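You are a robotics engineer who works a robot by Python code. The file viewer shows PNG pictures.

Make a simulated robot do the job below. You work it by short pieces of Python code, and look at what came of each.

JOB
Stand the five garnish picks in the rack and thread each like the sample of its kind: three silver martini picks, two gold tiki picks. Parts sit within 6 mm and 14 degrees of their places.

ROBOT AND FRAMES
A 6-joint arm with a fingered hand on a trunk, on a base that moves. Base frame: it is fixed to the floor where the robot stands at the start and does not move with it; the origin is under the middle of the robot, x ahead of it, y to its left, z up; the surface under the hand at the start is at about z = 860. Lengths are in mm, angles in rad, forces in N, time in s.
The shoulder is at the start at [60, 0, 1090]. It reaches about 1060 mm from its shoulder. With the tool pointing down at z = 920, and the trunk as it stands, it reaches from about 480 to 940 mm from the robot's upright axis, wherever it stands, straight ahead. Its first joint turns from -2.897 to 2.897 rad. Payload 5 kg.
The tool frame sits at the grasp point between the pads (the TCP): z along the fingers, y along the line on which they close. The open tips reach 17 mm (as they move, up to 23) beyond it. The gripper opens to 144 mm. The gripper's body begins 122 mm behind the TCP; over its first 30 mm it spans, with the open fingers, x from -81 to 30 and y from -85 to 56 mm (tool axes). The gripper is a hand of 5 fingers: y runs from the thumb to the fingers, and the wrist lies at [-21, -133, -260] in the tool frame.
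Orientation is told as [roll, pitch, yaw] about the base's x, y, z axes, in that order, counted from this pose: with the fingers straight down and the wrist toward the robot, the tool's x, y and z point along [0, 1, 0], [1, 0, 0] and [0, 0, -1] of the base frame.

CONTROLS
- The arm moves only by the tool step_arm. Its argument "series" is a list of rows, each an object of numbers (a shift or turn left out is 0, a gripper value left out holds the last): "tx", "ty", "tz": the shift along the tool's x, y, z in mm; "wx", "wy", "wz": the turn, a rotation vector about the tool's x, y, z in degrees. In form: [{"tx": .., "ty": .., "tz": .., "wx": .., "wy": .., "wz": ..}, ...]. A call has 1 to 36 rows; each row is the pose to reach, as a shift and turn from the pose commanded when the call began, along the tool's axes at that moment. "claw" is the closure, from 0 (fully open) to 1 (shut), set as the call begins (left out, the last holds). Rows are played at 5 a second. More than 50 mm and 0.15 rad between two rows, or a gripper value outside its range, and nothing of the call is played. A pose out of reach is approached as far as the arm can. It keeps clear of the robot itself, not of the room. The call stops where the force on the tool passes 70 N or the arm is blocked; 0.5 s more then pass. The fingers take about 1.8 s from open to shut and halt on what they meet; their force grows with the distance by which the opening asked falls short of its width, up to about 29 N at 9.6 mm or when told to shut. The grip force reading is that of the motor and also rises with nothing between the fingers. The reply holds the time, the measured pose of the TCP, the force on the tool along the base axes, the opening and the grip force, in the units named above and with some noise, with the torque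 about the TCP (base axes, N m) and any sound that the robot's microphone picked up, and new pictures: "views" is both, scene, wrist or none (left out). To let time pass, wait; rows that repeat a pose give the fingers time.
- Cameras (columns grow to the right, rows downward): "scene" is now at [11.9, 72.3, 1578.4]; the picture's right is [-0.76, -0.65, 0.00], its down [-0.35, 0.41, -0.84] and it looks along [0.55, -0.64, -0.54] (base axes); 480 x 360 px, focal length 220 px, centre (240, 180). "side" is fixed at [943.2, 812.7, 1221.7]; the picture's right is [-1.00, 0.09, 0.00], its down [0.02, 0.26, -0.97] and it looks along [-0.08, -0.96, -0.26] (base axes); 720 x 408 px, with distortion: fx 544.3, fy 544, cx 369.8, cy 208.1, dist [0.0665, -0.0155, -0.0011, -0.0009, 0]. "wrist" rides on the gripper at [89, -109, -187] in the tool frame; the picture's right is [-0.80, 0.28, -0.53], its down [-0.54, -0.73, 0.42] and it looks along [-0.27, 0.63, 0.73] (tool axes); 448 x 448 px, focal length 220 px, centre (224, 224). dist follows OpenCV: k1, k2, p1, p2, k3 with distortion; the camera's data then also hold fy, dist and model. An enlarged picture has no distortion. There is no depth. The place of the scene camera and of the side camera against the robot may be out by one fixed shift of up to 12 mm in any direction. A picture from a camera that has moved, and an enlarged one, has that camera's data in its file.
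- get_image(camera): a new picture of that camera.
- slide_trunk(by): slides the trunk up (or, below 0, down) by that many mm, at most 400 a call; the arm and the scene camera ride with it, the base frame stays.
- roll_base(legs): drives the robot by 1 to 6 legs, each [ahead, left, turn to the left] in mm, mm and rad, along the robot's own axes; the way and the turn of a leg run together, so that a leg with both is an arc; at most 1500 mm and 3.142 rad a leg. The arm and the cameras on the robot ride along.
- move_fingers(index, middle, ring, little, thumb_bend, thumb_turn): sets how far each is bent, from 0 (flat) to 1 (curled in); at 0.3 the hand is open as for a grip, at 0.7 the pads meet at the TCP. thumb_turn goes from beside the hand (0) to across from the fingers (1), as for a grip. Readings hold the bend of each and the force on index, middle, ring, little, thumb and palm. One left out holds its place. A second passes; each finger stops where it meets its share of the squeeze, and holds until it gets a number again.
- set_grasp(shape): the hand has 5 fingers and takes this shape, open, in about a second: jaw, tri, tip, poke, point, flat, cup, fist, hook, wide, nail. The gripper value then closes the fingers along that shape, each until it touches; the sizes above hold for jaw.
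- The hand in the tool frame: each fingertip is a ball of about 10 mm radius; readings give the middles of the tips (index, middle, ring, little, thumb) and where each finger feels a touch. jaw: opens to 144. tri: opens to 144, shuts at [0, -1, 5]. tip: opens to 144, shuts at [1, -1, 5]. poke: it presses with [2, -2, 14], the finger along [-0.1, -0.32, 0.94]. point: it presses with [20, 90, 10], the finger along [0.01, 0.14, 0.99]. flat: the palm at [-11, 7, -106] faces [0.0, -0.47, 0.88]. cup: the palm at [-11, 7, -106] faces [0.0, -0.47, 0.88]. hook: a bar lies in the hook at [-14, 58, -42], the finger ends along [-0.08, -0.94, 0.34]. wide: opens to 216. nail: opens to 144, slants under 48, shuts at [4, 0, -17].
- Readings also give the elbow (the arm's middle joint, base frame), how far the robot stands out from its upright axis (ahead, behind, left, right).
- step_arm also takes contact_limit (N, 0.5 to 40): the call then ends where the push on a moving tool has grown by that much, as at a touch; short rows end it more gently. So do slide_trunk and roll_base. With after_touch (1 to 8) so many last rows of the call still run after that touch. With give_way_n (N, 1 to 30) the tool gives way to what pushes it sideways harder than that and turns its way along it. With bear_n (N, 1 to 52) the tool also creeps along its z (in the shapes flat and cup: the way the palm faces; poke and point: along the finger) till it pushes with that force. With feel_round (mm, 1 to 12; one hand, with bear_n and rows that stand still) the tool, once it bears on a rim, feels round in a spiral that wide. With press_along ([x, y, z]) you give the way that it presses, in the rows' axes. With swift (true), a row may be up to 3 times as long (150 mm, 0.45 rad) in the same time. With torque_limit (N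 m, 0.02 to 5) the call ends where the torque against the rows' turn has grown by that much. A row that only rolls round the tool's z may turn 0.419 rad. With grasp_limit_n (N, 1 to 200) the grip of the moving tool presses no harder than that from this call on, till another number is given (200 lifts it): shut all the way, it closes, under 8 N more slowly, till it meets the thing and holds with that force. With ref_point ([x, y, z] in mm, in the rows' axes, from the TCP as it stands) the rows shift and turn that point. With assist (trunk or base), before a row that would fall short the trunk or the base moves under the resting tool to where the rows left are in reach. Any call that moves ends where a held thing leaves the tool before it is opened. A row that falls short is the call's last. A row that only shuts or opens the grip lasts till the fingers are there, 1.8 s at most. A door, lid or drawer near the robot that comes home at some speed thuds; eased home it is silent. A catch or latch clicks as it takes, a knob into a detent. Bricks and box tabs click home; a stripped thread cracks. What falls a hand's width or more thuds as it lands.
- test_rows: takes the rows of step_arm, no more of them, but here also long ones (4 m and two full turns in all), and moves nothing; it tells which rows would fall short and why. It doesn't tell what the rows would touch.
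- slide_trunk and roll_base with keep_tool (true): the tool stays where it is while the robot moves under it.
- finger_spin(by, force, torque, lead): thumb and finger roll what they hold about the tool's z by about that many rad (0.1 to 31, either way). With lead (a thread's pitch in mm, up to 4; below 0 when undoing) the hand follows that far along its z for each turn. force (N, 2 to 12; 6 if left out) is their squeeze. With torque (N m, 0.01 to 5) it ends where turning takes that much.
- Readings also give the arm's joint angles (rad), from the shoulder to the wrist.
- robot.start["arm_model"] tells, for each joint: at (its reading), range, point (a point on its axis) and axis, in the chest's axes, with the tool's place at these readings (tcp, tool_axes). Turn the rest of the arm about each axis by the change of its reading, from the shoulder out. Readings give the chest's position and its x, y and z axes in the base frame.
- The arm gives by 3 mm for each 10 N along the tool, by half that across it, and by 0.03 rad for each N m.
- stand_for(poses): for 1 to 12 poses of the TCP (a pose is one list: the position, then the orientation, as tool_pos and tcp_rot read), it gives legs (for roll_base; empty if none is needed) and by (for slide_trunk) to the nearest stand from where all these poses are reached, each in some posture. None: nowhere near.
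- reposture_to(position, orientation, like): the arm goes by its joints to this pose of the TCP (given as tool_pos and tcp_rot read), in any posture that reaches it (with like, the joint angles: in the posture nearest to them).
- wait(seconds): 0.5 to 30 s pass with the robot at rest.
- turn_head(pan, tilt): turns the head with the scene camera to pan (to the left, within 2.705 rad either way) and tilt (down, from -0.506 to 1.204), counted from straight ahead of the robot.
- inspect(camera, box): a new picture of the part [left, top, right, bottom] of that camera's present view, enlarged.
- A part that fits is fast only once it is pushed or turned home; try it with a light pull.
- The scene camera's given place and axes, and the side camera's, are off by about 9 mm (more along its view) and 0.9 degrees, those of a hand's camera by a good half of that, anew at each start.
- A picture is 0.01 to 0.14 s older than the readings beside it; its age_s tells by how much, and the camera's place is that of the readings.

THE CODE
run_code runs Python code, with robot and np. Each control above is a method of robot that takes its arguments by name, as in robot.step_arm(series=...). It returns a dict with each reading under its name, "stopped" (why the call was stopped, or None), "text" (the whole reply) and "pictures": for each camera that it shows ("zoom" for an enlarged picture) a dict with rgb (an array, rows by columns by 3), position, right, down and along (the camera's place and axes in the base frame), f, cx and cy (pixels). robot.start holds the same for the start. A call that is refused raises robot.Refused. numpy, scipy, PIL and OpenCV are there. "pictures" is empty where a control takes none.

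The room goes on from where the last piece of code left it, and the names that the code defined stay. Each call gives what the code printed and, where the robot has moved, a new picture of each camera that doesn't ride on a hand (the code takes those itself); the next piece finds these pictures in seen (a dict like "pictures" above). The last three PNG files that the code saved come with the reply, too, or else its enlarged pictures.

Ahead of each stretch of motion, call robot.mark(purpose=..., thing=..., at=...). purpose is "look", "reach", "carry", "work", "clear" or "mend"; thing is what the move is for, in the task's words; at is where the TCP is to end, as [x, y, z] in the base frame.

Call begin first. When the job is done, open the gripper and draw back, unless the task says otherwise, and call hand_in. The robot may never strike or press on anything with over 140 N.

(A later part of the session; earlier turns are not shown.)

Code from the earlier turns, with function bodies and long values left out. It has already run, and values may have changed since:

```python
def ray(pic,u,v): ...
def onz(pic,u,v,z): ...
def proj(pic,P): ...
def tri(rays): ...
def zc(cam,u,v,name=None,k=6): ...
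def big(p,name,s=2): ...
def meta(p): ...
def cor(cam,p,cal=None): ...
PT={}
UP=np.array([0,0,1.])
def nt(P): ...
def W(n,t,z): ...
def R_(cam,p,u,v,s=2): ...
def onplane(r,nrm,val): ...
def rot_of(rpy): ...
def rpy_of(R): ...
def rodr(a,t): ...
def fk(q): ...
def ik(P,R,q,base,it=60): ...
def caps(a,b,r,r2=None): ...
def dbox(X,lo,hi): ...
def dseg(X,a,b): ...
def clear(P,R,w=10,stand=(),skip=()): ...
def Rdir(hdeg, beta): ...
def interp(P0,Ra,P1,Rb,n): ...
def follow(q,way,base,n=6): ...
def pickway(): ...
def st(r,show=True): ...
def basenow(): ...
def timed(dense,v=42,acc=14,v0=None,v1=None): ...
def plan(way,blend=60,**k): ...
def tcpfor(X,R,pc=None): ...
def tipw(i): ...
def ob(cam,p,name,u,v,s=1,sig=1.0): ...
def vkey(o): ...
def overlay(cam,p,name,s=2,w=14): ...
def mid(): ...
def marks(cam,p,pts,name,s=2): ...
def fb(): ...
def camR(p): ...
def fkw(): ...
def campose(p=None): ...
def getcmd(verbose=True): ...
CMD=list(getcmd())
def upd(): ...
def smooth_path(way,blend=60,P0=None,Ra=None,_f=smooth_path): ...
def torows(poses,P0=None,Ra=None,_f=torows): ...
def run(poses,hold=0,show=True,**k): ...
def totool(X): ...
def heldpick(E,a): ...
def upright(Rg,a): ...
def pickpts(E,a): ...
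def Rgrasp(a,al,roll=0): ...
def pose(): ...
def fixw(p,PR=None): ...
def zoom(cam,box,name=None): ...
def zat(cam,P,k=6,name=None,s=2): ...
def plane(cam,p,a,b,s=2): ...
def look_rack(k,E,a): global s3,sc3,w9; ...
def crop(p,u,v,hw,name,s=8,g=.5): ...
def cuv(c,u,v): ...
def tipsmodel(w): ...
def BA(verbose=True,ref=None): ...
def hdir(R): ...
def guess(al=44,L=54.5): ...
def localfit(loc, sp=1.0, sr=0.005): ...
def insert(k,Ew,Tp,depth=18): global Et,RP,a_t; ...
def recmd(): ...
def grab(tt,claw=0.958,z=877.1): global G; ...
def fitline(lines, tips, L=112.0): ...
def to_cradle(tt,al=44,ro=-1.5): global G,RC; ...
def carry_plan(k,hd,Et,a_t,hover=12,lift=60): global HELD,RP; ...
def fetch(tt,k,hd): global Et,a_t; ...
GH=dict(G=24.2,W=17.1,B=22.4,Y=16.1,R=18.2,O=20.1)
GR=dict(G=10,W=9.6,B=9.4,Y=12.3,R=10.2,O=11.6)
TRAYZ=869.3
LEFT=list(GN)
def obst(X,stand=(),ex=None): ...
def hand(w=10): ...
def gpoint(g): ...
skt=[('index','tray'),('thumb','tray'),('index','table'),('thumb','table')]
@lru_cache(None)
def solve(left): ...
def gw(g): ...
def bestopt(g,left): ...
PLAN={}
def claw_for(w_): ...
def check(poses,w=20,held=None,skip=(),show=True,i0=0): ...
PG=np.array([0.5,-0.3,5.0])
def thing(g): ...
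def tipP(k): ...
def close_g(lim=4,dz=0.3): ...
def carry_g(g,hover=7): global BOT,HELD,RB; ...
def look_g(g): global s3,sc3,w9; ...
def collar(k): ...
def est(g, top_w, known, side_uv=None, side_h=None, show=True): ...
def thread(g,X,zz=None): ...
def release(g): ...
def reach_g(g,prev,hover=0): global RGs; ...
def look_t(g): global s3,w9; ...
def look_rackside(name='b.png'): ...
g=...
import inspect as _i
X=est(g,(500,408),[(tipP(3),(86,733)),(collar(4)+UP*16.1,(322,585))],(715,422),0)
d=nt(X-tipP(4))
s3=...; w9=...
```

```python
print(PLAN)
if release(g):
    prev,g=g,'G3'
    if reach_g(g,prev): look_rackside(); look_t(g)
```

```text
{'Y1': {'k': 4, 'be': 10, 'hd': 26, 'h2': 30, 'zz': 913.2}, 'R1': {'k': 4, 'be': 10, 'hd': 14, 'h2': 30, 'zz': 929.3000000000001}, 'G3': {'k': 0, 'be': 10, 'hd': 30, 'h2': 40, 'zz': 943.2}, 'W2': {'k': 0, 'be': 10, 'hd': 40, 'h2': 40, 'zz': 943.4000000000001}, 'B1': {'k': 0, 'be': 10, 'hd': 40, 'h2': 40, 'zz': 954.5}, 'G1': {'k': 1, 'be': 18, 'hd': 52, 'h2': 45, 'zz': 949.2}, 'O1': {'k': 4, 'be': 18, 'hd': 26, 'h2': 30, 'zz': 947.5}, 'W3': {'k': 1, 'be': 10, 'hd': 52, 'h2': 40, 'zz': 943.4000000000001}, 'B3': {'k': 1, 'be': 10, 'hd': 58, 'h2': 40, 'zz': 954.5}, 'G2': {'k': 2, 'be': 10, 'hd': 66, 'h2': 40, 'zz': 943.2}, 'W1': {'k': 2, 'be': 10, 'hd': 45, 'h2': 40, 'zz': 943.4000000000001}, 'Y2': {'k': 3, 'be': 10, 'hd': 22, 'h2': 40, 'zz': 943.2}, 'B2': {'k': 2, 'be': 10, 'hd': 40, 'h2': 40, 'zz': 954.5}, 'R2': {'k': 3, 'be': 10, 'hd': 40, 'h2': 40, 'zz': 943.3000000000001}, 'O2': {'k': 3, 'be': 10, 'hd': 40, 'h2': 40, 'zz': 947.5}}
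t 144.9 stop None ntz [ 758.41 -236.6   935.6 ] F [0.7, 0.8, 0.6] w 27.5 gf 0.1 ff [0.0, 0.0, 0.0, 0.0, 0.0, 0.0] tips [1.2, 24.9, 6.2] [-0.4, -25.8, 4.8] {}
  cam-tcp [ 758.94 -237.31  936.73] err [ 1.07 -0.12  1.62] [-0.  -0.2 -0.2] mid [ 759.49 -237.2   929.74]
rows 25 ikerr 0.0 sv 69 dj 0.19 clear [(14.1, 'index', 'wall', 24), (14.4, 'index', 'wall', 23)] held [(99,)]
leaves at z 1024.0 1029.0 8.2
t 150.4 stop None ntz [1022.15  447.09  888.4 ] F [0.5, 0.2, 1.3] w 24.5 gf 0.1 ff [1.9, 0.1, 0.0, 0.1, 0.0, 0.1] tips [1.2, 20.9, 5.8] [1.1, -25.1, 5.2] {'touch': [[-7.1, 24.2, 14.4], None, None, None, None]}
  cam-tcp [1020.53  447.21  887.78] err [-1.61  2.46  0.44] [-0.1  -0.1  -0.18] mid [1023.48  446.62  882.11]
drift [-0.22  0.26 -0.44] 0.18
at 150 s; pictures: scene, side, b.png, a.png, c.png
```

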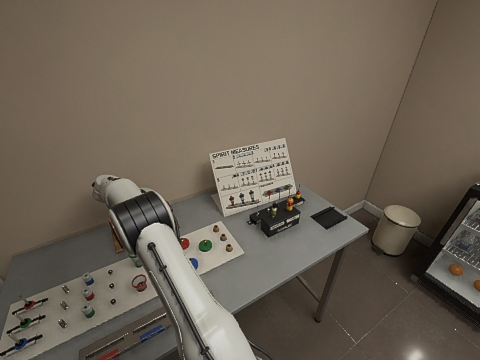

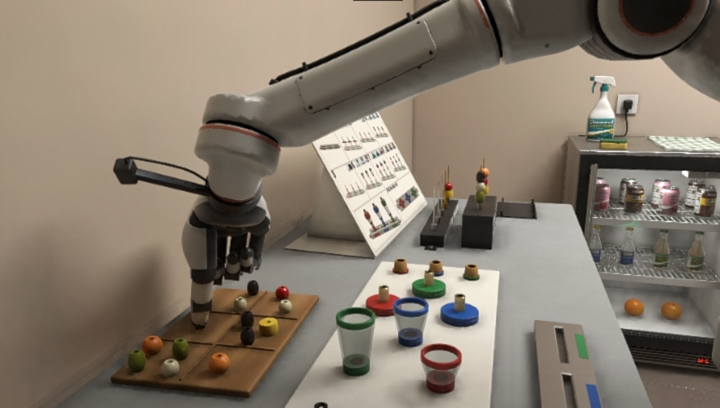

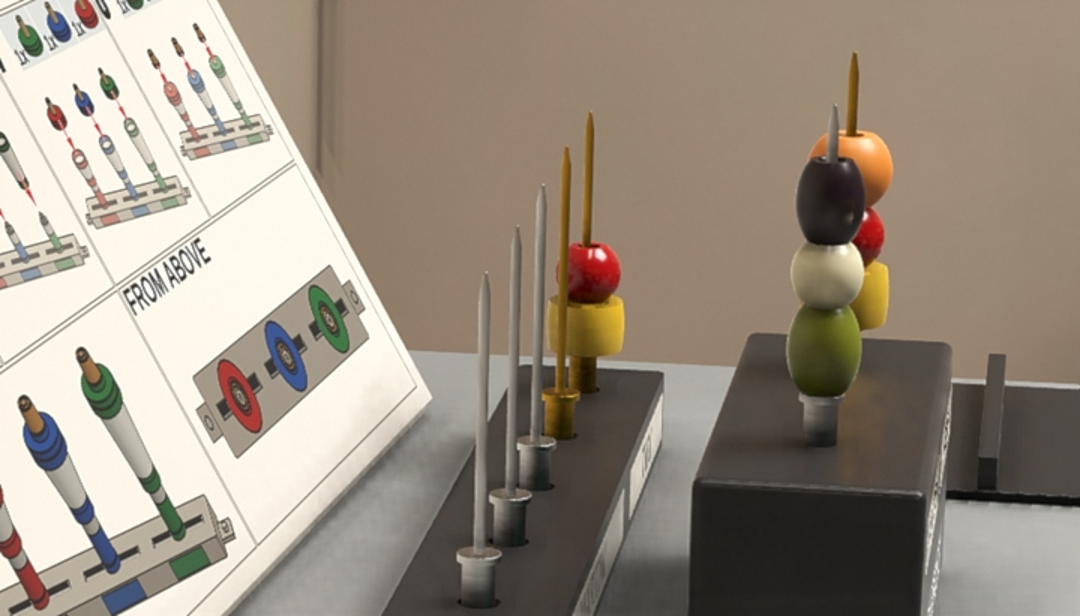

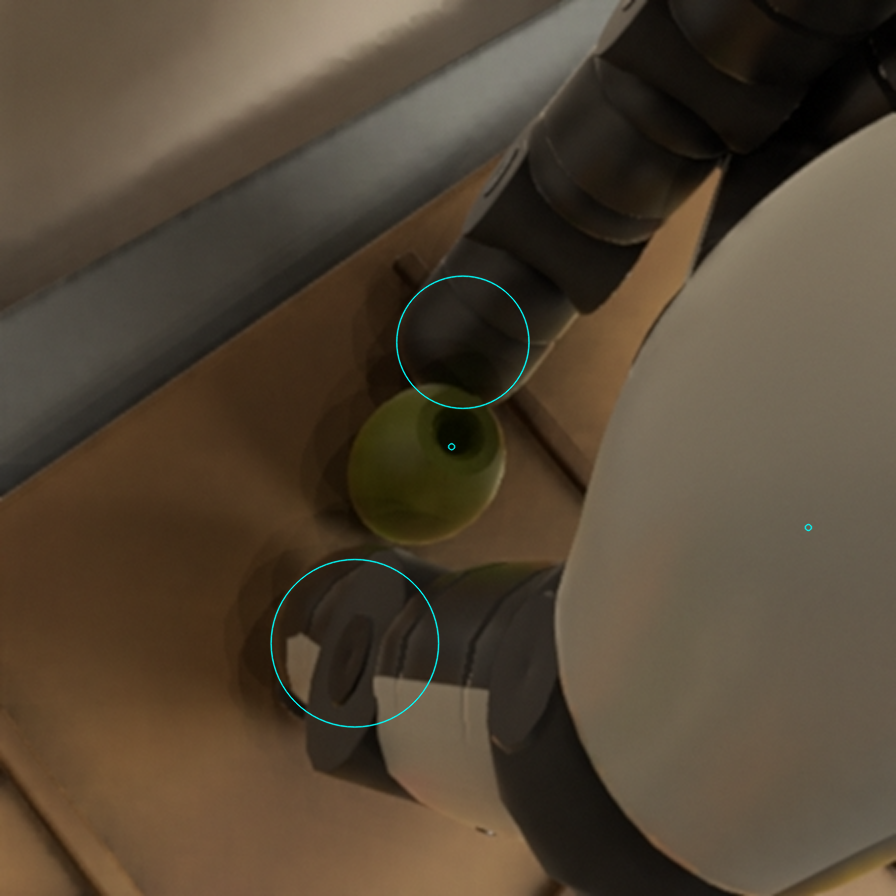

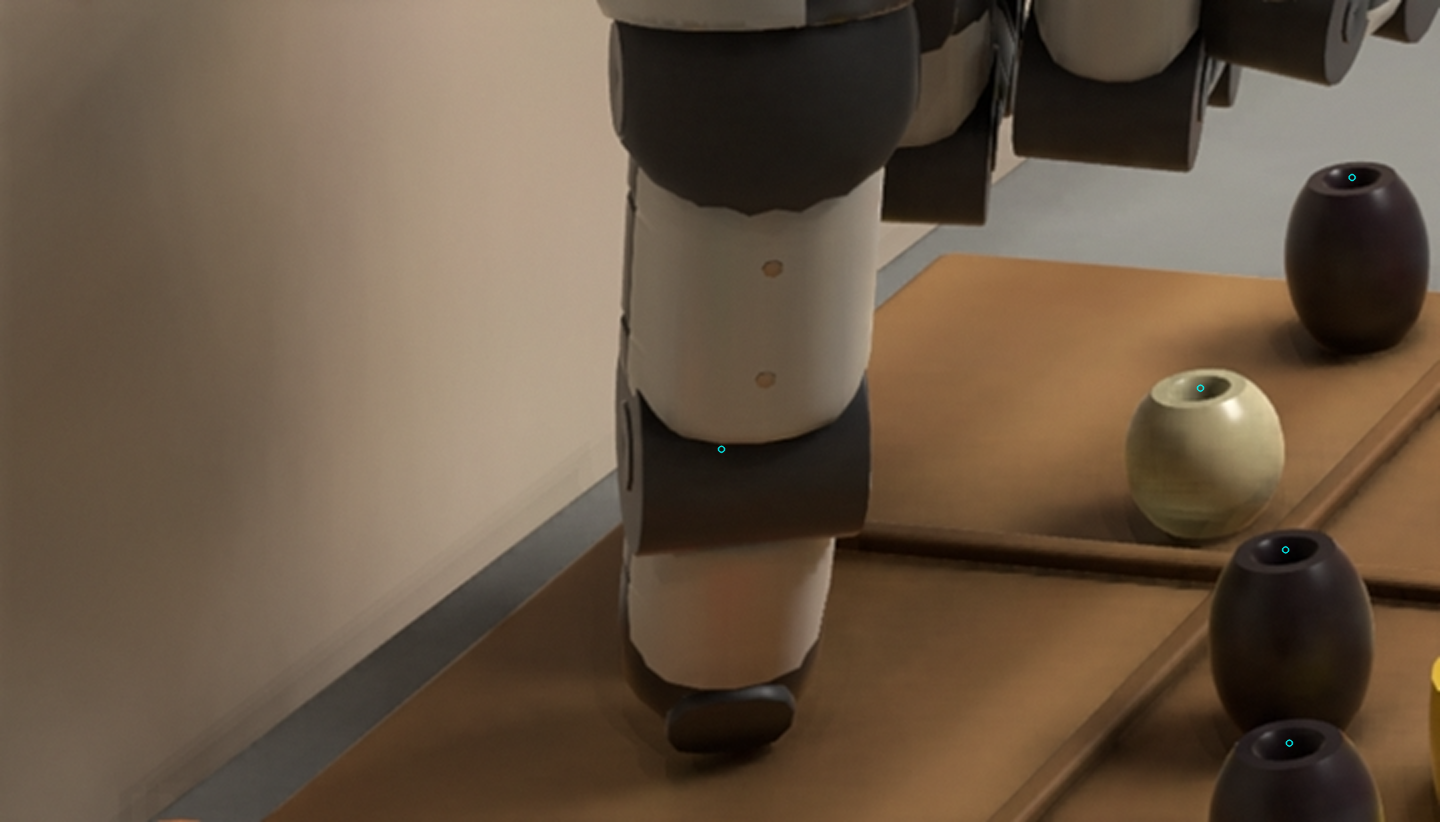

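```python
def close_g(lim=4,dz=0.3):
    r=run([(CMD[0]+UP*dz,CMD[1])],claw=1.0,grasp_limit_n=lim);ff=r['finger forces']
    f=np.array(r['fingertips']);gap=np.linalg.norm(f[0]-f[4])-20;print('gap',gap.round(1))
    return min(ff[0],ff[4])>1.2 and 2*GR[g[0]]-6.5<gap<2*GR[g[0]]+1
if close_g(dz=1.2) and carry_g(g): look_g(g)
```

```text
t 151.9 stop None ntz [1020.3   444.84  889.6 ] F [-0.4, 0.2, 0.2] w 16.6 gf 4.2 ff [3.5, 0.1, 0.0, 0.1, 3.4, 0.1] tips [0.4, 17.4, 5.8] [-0.3, -19.6, 4.2] {'touch': [[1.8, 8.8, 6.7], None, None, None, [1.0, -8.5, 5.1]]}
  cam-tcp [1021.54  443.79  888.87] err [-0.77 -0.76  0.  ] [-0.16 -0.11 -0.15] mid [1023.03  445.17  883.91]
gap 17.0
rows 18 ikerr 0.0 sv 59 dj 0.2 clear [(17.8, 'thumb', 'p0', 17), (20.0, 'index', 'p0', 16)] held [(4.1, 'p0', 17), (8.5, 'p0', 16)]
t 156.6 stop None ntz [ 755.71    3.51 1004.9 ] F [-0.1, 1.0, 0.3] w 16.0 gf 3.6 ff [3.4, 0.0, 0.0, 0.1, 3.4, 0.0] tips [0.4, 17.4, 5.8] [0.2, -18.8, 3.9] {'touch': [[0.9, 8.9, 6.5], None, None, None, [-0.2, -9.6, 4.7]]}
  cam-tcp [ 757.21    4.36 1003.71] err [-0.9   0.32  0.29] [ 0.11  0.04 -0.21] mid [759.12   4.62 998.66]
drift [-0.19  0.52  0.06] 0.14
at 157 s; pictures: scene, side, a.png, c.png, b.png
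```

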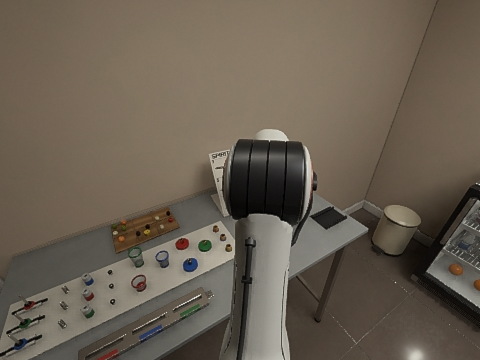

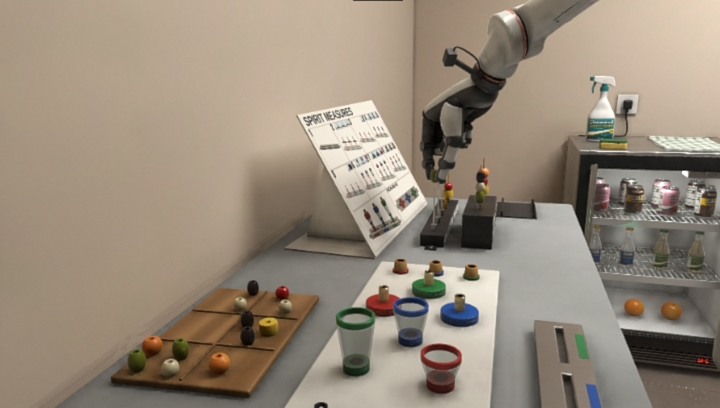

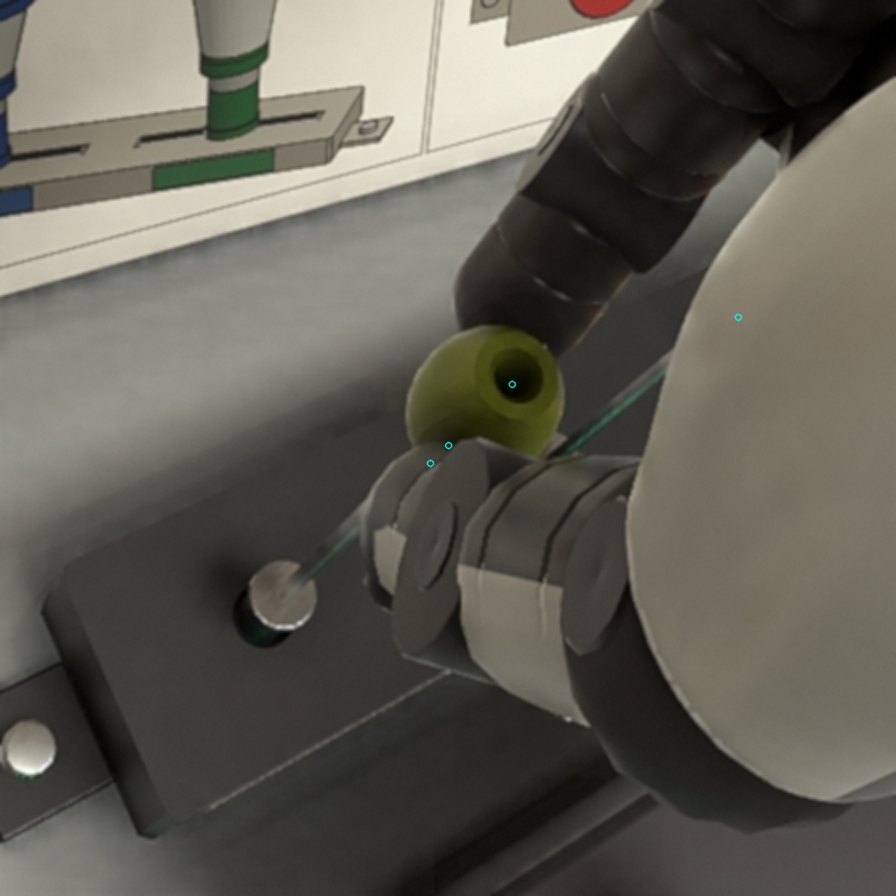

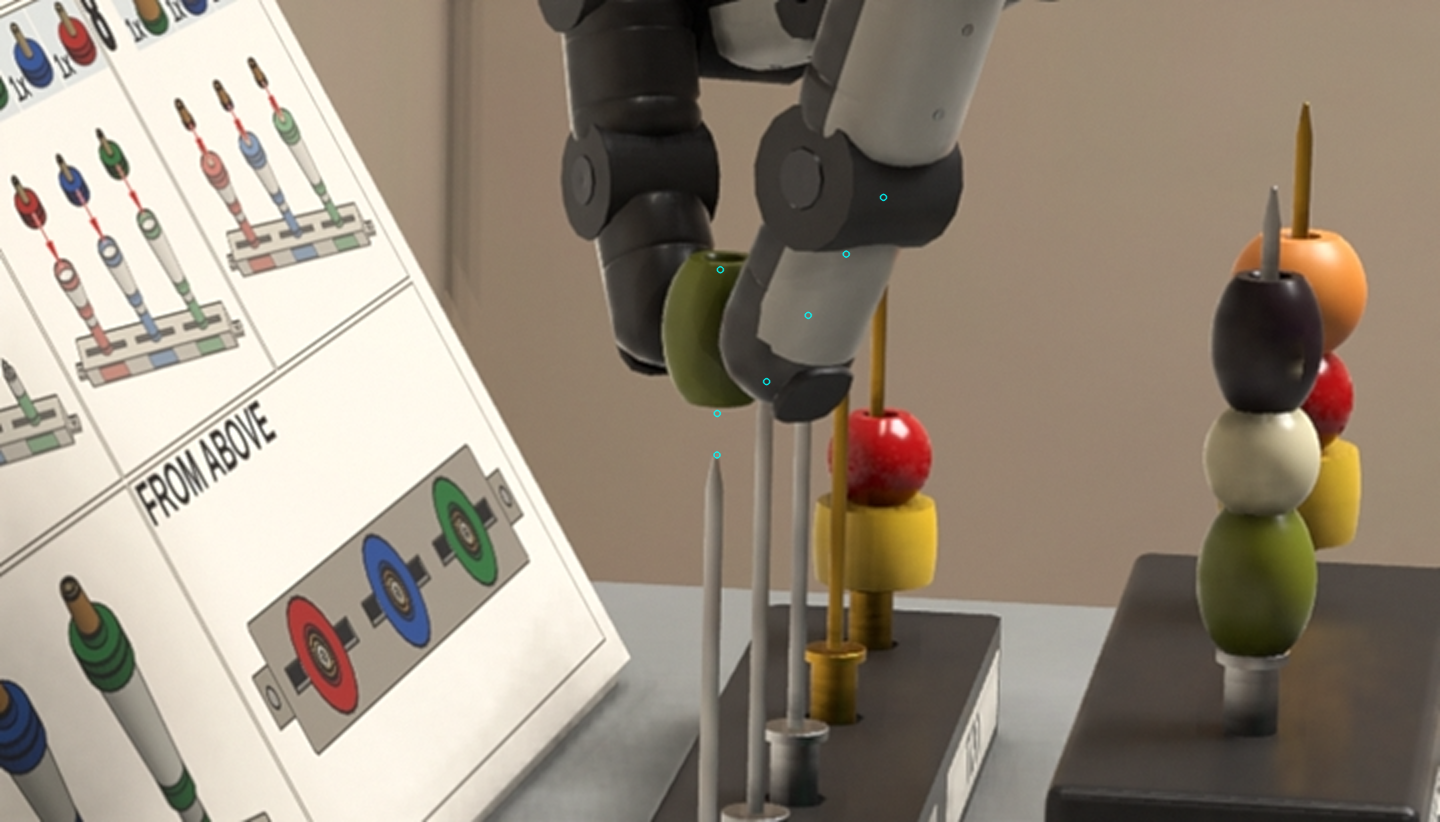

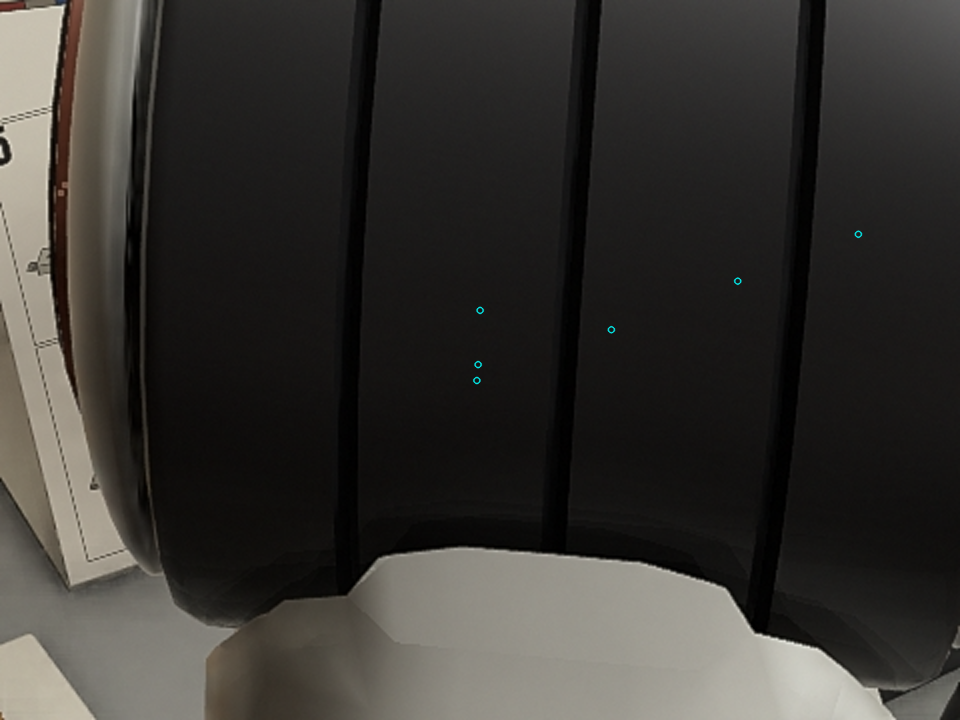

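```python
def look_on(g):
    global s3,w9
    k=PLAN[g]['k']
    s3=zat('side',tipP(k)-UP*30,k=6);marks('side',s3,[tipP(j) for j in range(5)],'c.png')
    w9=zat('wrist',CMD[0]+CMD[1]@BOT,k=4);marks('wrist',w9,[tipP(j) for j in range(5)],'a.png')
def go_on(g,X,lim=2.5):
    d=nt(X-tipP(PLAN[g]['k']))
    if np.hypot(d[0],d[1])<lim:
        r=thread(g,X);look_on(g);return r
    print('NOT RUN')
X=est(g,(518,375),[(collar(0),(283,595))],(725,256))
r=go_on(g,X)
```

```text
hand [-1.34  0.62  0.99] seat [ 0.04  0.97 -0.96] bottom-tip [-0.65 -0.58  8.9 ] res [-0.2  0.1 -0.   0.5  0.1  0.5]
t 159.9 stop None ntz [757.31   4.08 946.  ] F [-0.5, -0.1, 0.5] w 15.9 gf 3.8 ff [3.6, 0.0, 0.1, 0.1, 3.5, 0.0] tips [0.4, 17.4, 5.8] [0.2, -18.8, 3.9] {'touch': [[0.5, 8.3, 6.6], None, None, None, [0.2, -9.3, 4.9]]}
  cam-tcp [758.32   4.48 946.86] err [-0.5   0.33 -0.36] [ 0.14  0.12 -0.18] mid [759.84   4.74 942.45]
at 160 s; pictures: scene, side, c.png, a.png
```

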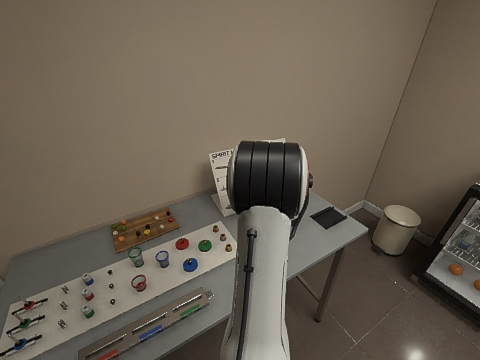

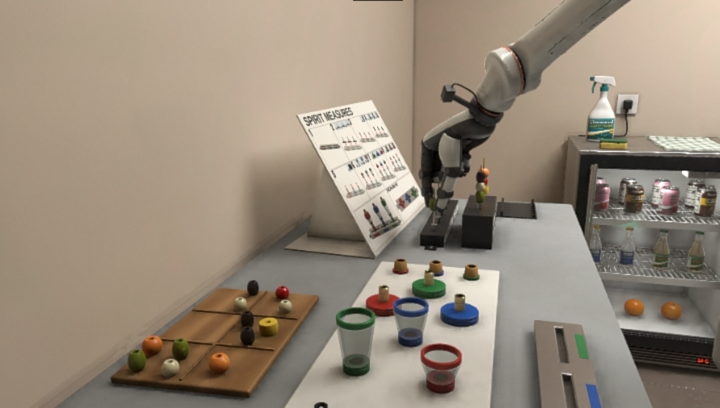

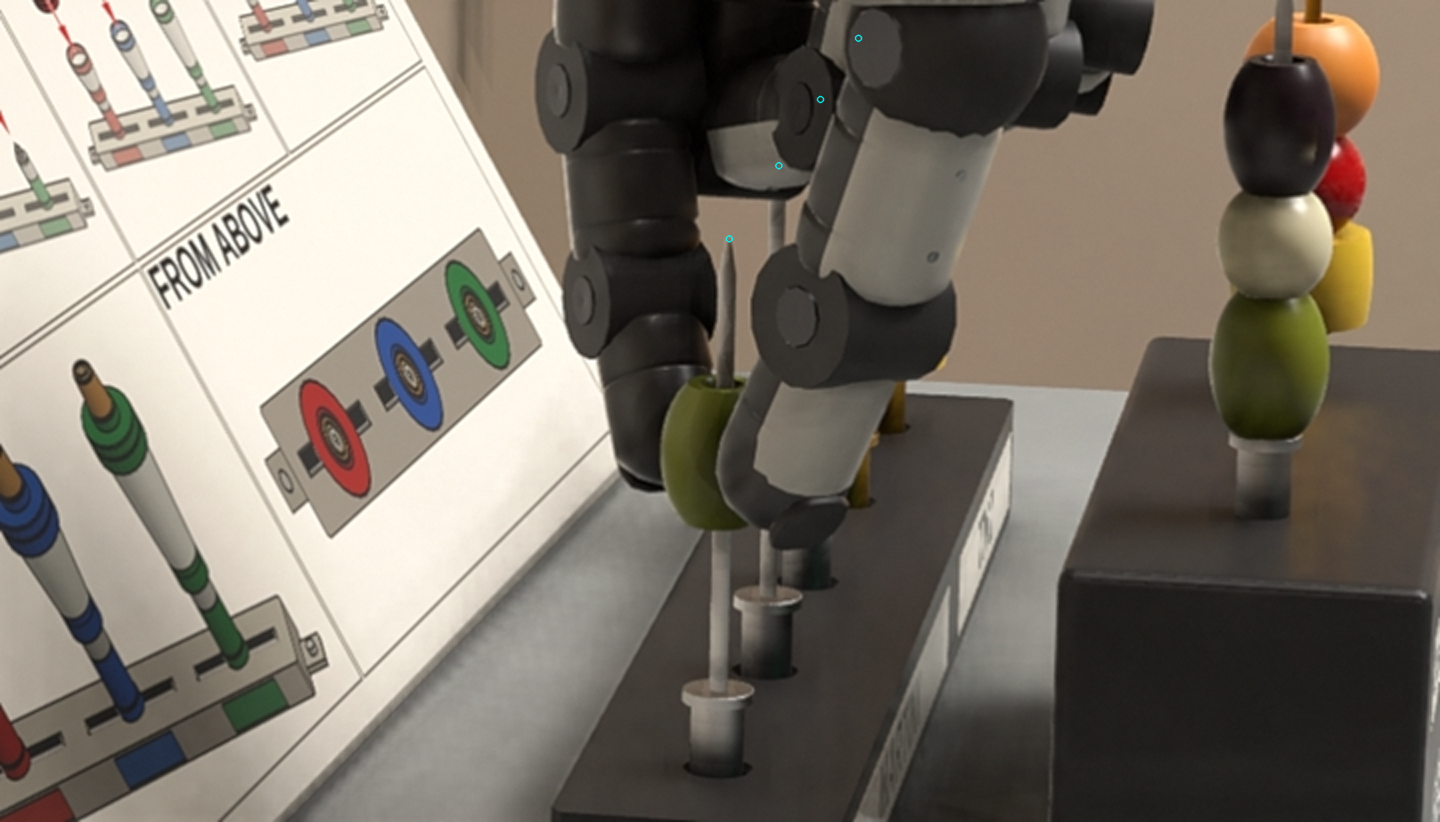

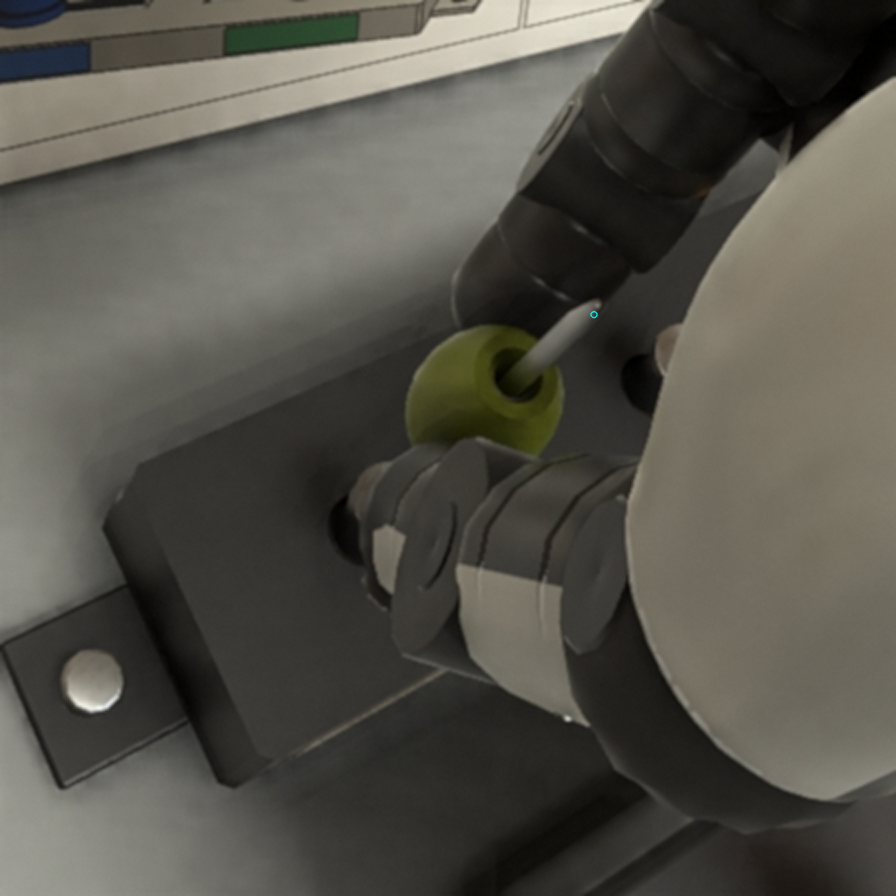

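```python
def gpoint(g): return PT[g]*[1,1,0]+UP*(TRAYZ+(13.5 if g[0] in 'WR' else 14.2))
if release(g):
    prev,g=g,'W2'
    if reach_g(g,prev): look_rackside(); look_t(g)
```

```text
t 161.4 stop None ntz [757.41   4.11 946.1 ] F [0.5, 0.3, -0.6] w 25.4 gf 0.1 ff [0.1, 0.0, 0.0, 0.0, 0.0, 0.1] tips [1.2, 23.5, 5.9] [0.5, -24.7, 3.7] {}
  cam-tcp [758.35   4.46 947.08] err [-0.47  0.31 -0.14] [ 0.14  0.11 -0.18] mid [760.51   4.78 942.59]
rows 19 ikerr 0.0 sv 45 dj 0.19 clear [(12.1, 'thumb', 'B2', 18), (13.9, 'thumb', 'B2', 17)] held [(99,)]
leaves at z 1028.0 1028.0 16.9
t 165.7 stop None ntz [983.25 403.09 890.7 ] F [-0.6, 0.6, 6.0] w 26.4 gf 0.0 ff [0.0, 0.0, 0.1, 0.0, 5.7, 0.0] tips [1.3, 22.0, 4.9] [-0.1, -22.5, 3.4] {'touch': [None, None, None, None, [-8.0, -26.4, 15.7]]}
  cam-tcp [984.21 403.15 890.85] err [0.25 0.7  3.21] [ 0.18 -0.02 -0.16] mid [985.55 402.65 883.62]
drift [ 0.12 -0.27  0.59] 0.05
at 166 s; pictures: scene, side, b.png, a.png, c.png
```

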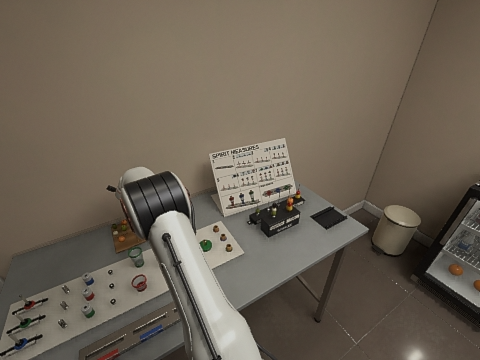

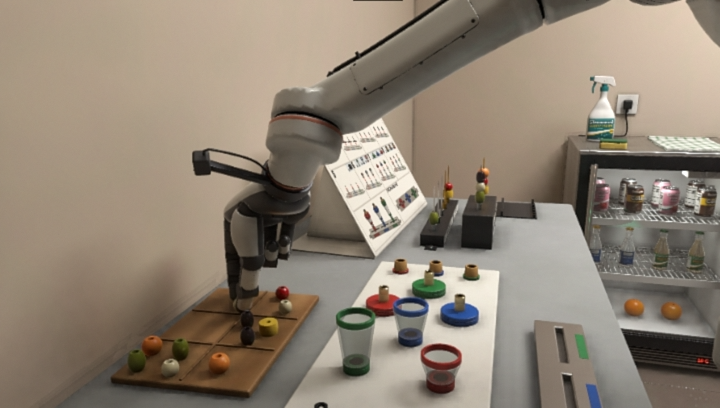

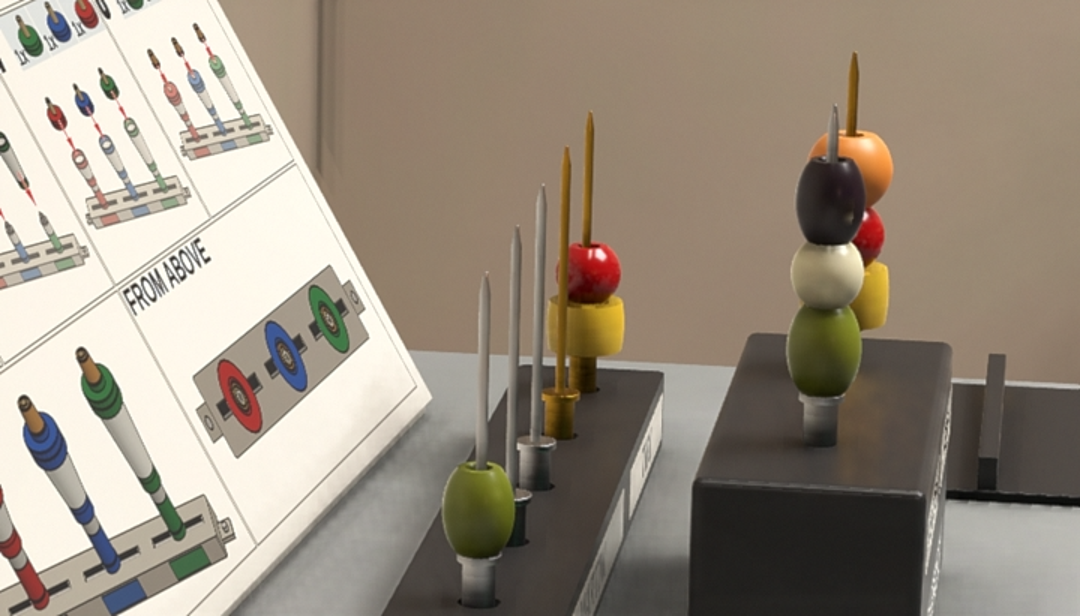

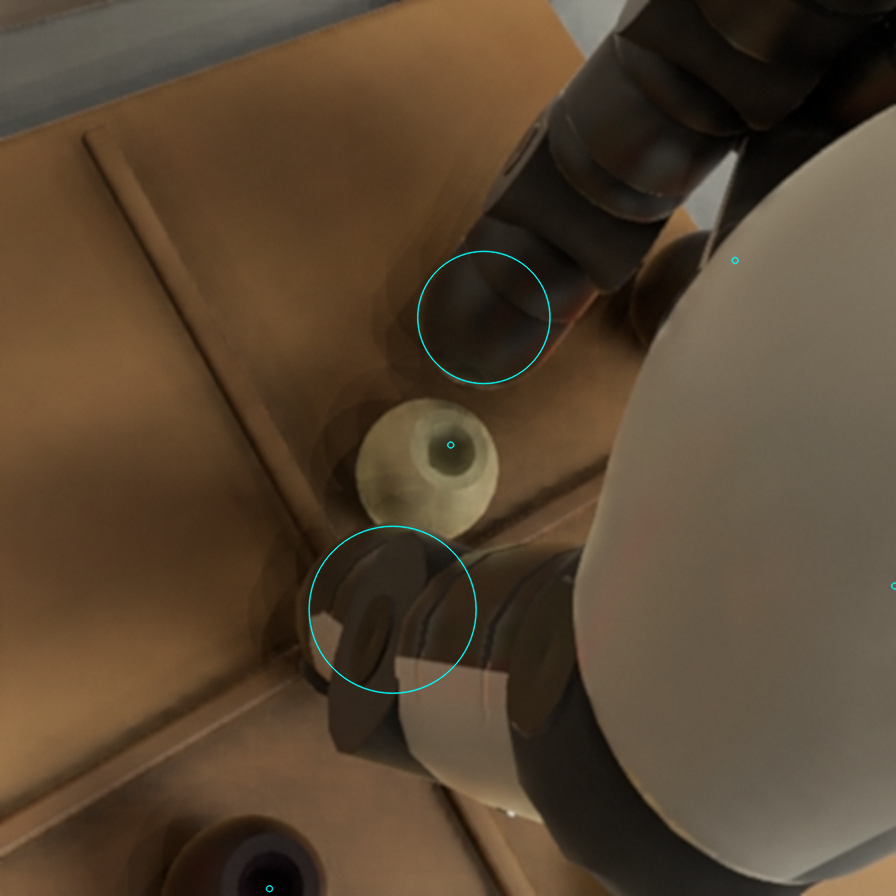

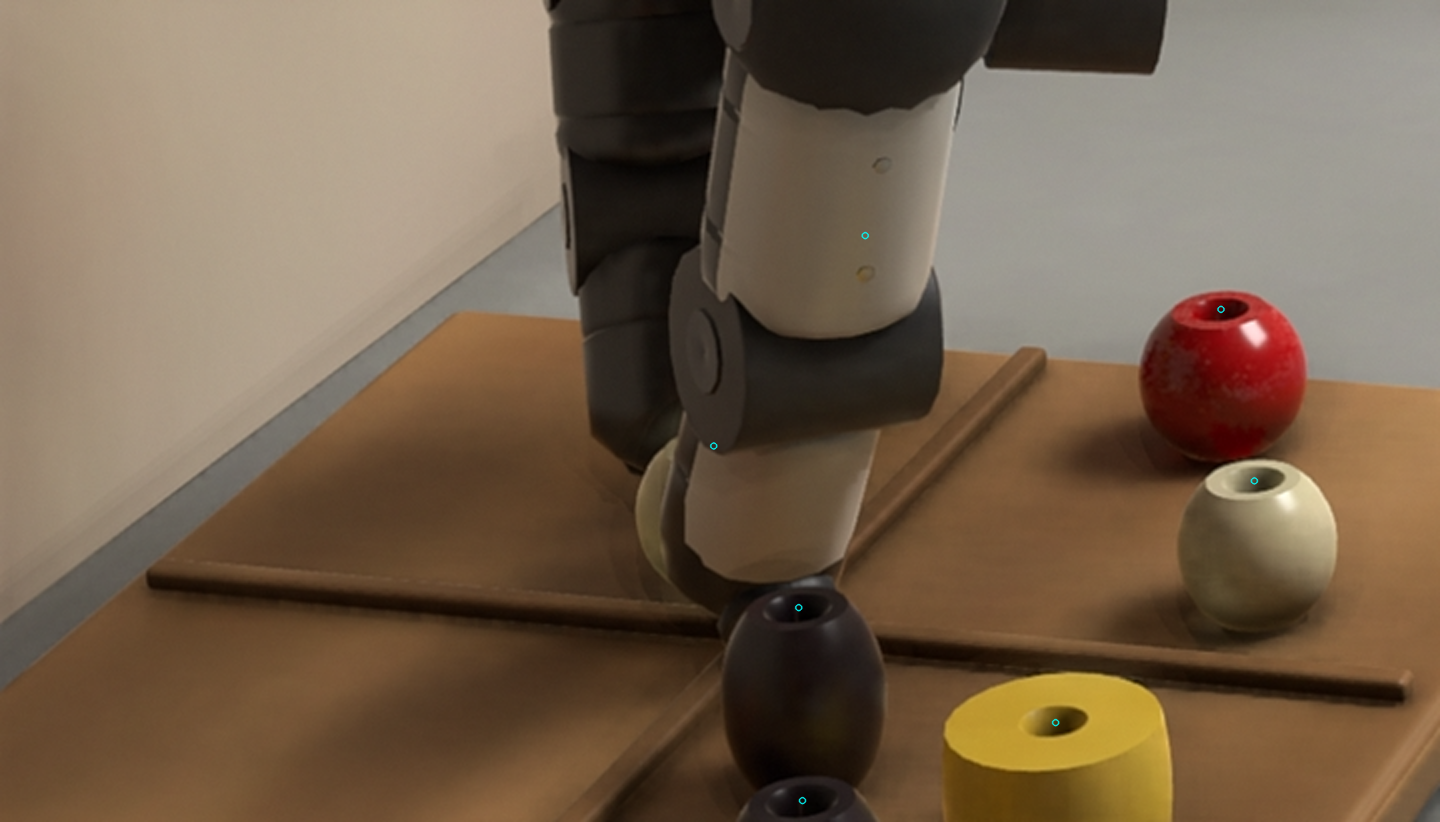

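```python
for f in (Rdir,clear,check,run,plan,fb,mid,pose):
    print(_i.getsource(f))
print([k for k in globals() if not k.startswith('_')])
def onz(c_,uv,z):
    u=(np.array(uv)+.5)/2
    d=c_['along']+c_['right']*(u[0]-c_['cx'])/c_['f']+c_['down']*(u[1]-c_['cy'])/c_['f']
    return c_['position']+d*(z-c_['position'][2])/d[2]
cs=cor('side',s3)
for nm,uv in dict(crossL=(150,566),crossR=(1407,674),longfar=(1033,350),longnear=(590,805)).items():
    print(nm,nt(onz(cs,uv,TRAYZ+2.2)).round(1))
P,R=pose()
print('touch',nt(P+R@np.array([-8,-26.4,15.7])),'thumb',nt(P+R@np.array([-.1,-22.5,3.4])),'index',nt(P+R@np.array([1.3,22,4.9])),nt(CMD[0]),nt(P))
for k in LEFT: print(k,nt(PT[k]).round(1))
```

```text
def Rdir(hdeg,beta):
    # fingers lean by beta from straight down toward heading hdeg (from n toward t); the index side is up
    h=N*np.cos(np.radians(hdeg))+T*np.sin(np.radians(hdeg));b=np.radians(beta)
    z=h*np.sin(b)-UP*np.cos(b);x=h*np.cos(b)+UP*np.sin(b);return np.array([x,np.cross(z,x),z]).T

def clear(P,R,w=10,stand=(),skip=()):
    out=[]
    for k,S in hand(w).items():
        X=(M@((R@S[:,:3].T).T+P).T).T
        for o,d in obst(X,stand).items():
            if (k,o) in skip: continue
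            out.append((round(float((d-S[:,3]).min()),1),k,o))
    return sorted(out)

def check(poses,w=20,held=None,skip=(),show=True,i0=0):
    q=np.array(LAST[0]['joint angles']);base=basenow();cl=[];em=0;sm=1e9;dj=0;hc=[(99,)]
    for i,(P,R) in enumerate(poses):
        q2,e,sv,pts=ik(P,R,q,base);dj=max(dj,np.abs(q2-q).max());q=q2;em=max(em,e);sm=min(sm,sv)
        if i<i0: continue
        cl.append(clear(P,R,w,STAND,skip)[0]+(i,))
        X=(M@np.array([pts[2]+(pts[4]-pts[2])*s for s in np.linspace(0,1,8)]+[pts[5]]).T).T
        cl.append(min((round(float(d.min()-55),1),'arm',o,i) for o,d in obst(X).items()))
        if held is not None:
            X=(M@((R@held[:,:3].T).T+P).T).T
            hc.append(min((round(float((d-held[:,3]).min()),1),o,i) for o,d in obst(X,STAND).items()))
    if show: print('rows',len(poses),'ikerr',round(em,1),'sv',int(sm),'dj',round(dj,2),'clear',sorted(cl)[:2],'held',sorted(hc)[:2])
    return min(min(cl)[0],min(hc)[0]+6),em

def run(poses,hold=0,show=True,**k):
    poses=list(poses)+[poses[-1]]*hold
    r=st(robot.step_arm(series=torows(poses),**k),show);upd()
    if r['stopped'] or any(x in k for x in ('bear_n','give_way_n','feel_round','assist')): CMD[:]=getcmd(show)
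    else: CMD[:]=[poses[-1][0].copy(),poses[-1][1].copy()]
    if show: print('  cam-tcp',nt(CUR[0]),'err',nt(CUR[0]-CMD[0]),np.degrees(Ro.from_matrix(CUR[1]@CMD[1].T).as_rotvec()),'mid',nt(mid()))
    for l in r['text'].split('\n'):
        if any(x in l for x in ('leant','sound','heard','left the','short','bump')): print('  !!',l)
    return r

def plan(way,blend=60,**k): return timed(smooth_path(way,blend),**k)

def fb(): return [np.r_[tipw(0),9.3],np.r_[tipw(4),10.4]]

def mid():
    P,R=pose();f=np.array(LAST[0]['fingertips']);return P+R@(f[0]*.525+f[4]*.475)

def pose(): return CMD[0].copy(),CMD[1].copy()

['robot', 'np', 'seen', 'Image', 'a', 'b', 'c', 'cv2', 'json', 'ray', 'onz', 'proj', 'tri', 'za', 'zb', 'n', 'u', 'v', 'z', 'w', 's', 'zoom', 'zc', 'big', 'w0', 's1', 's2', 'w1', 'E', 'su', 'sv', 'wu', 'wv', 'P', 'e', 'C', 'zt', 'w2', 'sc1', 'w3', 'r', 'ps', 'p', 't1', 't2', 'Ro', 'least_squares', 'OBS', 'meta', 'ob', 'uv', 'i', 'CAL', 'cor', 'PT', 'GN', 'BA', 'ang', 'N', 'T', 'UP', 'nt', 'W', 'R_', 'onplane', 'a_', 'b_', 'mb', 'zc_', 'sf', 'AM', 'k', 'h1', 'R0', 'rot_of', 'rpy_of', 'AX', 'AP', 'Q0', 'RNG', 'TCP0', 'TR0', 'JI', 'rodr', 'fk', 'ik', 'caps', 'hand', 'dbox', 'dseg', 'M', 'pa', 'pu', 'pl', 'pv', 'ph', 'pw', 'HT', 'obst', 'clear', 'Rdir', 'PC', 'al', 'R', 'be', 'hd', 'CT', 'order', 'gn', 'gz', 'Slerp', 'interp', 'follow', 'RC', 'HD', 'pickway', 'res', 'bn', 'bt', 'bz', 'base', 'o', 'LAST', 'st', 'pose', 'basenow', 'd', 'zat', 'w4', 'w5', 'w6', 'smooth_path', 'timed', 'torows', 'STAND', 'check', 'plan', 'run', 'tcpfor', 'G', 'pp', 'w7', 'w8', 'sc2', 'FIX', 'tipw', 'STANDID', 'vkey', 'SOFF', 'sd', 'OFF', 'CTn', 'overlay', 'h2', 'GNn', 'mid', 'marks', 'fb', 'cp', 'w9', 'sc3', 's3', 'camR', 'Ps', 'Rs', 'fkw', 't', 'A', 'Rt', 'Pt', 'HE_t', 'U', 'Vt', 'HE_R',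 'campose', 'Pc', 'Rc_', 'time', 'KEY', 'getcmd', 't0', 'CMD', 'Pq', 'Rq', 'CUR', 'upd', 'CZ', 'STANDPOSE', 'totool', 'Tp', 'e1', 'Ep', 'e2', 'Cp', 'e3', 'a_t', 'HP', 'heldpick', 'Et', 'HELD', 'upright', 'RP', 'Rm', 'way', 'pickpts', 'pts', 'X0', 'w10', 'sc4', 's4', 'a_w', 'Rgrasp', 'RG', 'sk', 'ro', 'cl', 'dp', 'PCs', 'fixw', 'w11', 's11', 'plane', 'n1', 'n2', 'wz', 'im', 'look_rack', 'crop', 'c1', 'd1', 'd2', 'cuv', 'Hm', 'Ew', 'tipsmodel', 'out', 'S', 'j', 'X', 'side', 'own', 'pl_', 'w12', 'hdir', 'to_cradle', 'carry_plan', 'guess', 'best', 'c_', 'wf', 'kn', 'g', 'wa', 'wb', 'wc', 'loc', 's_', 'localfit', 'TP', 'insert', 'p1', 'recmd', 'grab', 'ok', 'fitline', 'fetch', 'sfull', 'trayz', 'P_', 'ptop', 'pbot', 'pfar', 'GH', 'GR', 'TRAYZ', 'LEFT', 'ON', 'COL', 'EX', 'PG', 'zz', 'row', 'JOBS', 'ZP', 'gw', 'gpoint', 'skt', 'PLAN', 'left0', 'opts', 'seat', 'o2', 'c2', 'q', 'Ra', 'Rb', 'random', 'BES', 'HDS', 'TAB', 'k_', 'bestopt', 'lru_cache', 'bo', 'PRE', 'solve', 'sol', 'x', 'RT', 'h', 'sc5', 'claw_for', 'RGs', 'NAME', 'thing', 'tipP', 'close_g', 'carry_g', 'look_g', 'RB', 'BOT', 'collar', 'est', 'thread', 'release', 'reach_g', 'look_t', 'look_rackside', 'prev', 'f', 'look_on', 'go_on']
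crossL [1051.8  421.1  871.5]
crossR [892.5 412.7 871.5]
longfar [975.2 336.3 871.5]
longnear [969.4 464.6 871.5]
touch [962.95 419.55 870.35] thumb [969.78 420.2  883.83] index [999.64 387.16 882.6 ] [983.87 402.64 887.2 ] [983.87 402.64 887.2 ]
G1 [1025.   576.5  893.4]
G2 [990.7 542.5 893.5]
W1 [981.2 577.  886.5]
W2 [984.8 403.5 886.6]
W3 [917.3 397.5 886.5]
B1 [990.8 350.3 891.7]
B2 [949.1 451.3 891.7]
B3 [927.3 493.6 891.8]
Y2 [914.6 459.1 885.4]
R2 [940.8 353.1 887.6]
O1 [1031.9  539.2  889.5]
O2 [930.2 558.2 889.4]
at 166 s; pictures: none, as the robot has not moved
```

```python
onz2=onz
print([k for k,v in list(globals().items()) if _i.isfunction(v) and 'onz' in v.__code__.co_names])
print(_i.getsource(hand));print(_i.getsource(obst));print(PG,skt)
s3=zat('side',W(975,500,872),k=3.2);big(s3,'c.png',2)
```

```text
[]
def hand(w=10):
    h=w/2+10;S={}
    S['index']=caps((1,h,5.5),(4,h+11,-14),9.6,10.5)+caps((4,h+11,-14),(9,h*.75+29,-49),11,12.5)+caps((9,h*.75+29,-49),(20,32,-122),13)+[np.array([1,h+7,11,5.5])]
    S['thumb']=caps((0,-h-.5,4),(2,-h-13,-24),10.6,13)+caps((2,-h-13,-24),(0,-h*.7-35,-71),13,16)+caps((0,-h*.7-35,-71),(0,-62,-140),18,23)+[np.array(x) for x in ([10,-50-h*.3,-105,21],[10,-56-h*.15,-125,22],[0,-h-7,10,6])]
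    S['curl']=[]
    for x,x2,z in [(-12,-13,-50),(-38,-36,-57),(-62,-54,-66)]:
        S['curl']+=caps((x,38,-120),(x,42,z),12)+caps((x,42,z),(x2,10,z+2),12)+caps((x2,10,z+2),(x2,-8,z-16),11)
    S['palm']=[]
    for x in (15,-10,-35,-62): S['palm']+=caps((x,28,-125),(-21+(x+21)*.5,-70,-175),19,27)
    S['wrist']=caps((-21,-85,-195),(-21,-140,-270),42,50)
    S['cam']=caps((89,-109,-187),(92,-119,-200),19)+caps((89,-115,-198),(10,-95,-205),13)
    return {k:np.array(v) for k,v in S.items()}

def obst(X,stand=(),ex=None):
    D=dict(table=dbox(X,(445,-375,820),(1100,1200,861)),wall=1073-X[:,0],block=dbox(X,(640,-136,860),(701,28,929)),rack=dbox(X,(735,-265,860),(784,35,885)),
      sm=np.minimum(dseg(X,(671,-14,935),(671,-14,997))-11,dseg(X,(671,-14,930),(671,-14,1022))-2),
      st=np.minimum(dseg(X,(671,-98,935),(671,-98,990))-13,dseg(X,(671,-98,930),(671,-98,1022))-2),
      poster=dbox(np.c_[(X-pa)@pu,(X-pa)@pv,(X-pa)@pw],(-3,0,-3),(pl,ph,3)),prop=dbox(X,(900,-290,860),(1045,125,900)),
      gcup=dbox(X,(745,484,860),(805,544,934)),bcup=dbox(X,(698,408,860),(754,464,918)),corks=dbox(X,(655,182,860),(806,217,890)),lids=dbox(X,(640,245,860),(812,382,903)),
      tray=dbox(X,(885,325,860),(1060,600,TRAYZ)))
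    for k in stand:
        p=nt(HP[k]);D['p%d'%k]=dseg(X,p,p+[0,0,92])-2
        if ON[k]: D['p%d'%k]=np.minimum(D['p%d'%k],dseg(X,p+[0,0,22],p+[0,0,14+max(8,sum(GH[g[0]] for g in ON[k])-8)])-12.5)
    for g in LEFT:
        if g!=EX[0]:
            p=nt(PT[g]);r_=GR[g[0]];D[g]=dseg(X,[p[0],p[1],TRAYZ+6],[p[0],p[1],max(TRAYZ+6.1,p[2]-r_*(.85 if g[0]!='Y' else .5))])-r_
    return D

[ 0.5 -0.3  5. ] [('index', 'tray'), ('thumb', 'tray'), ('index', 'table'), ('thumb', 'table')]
at 166 s; pictures: c.png
```

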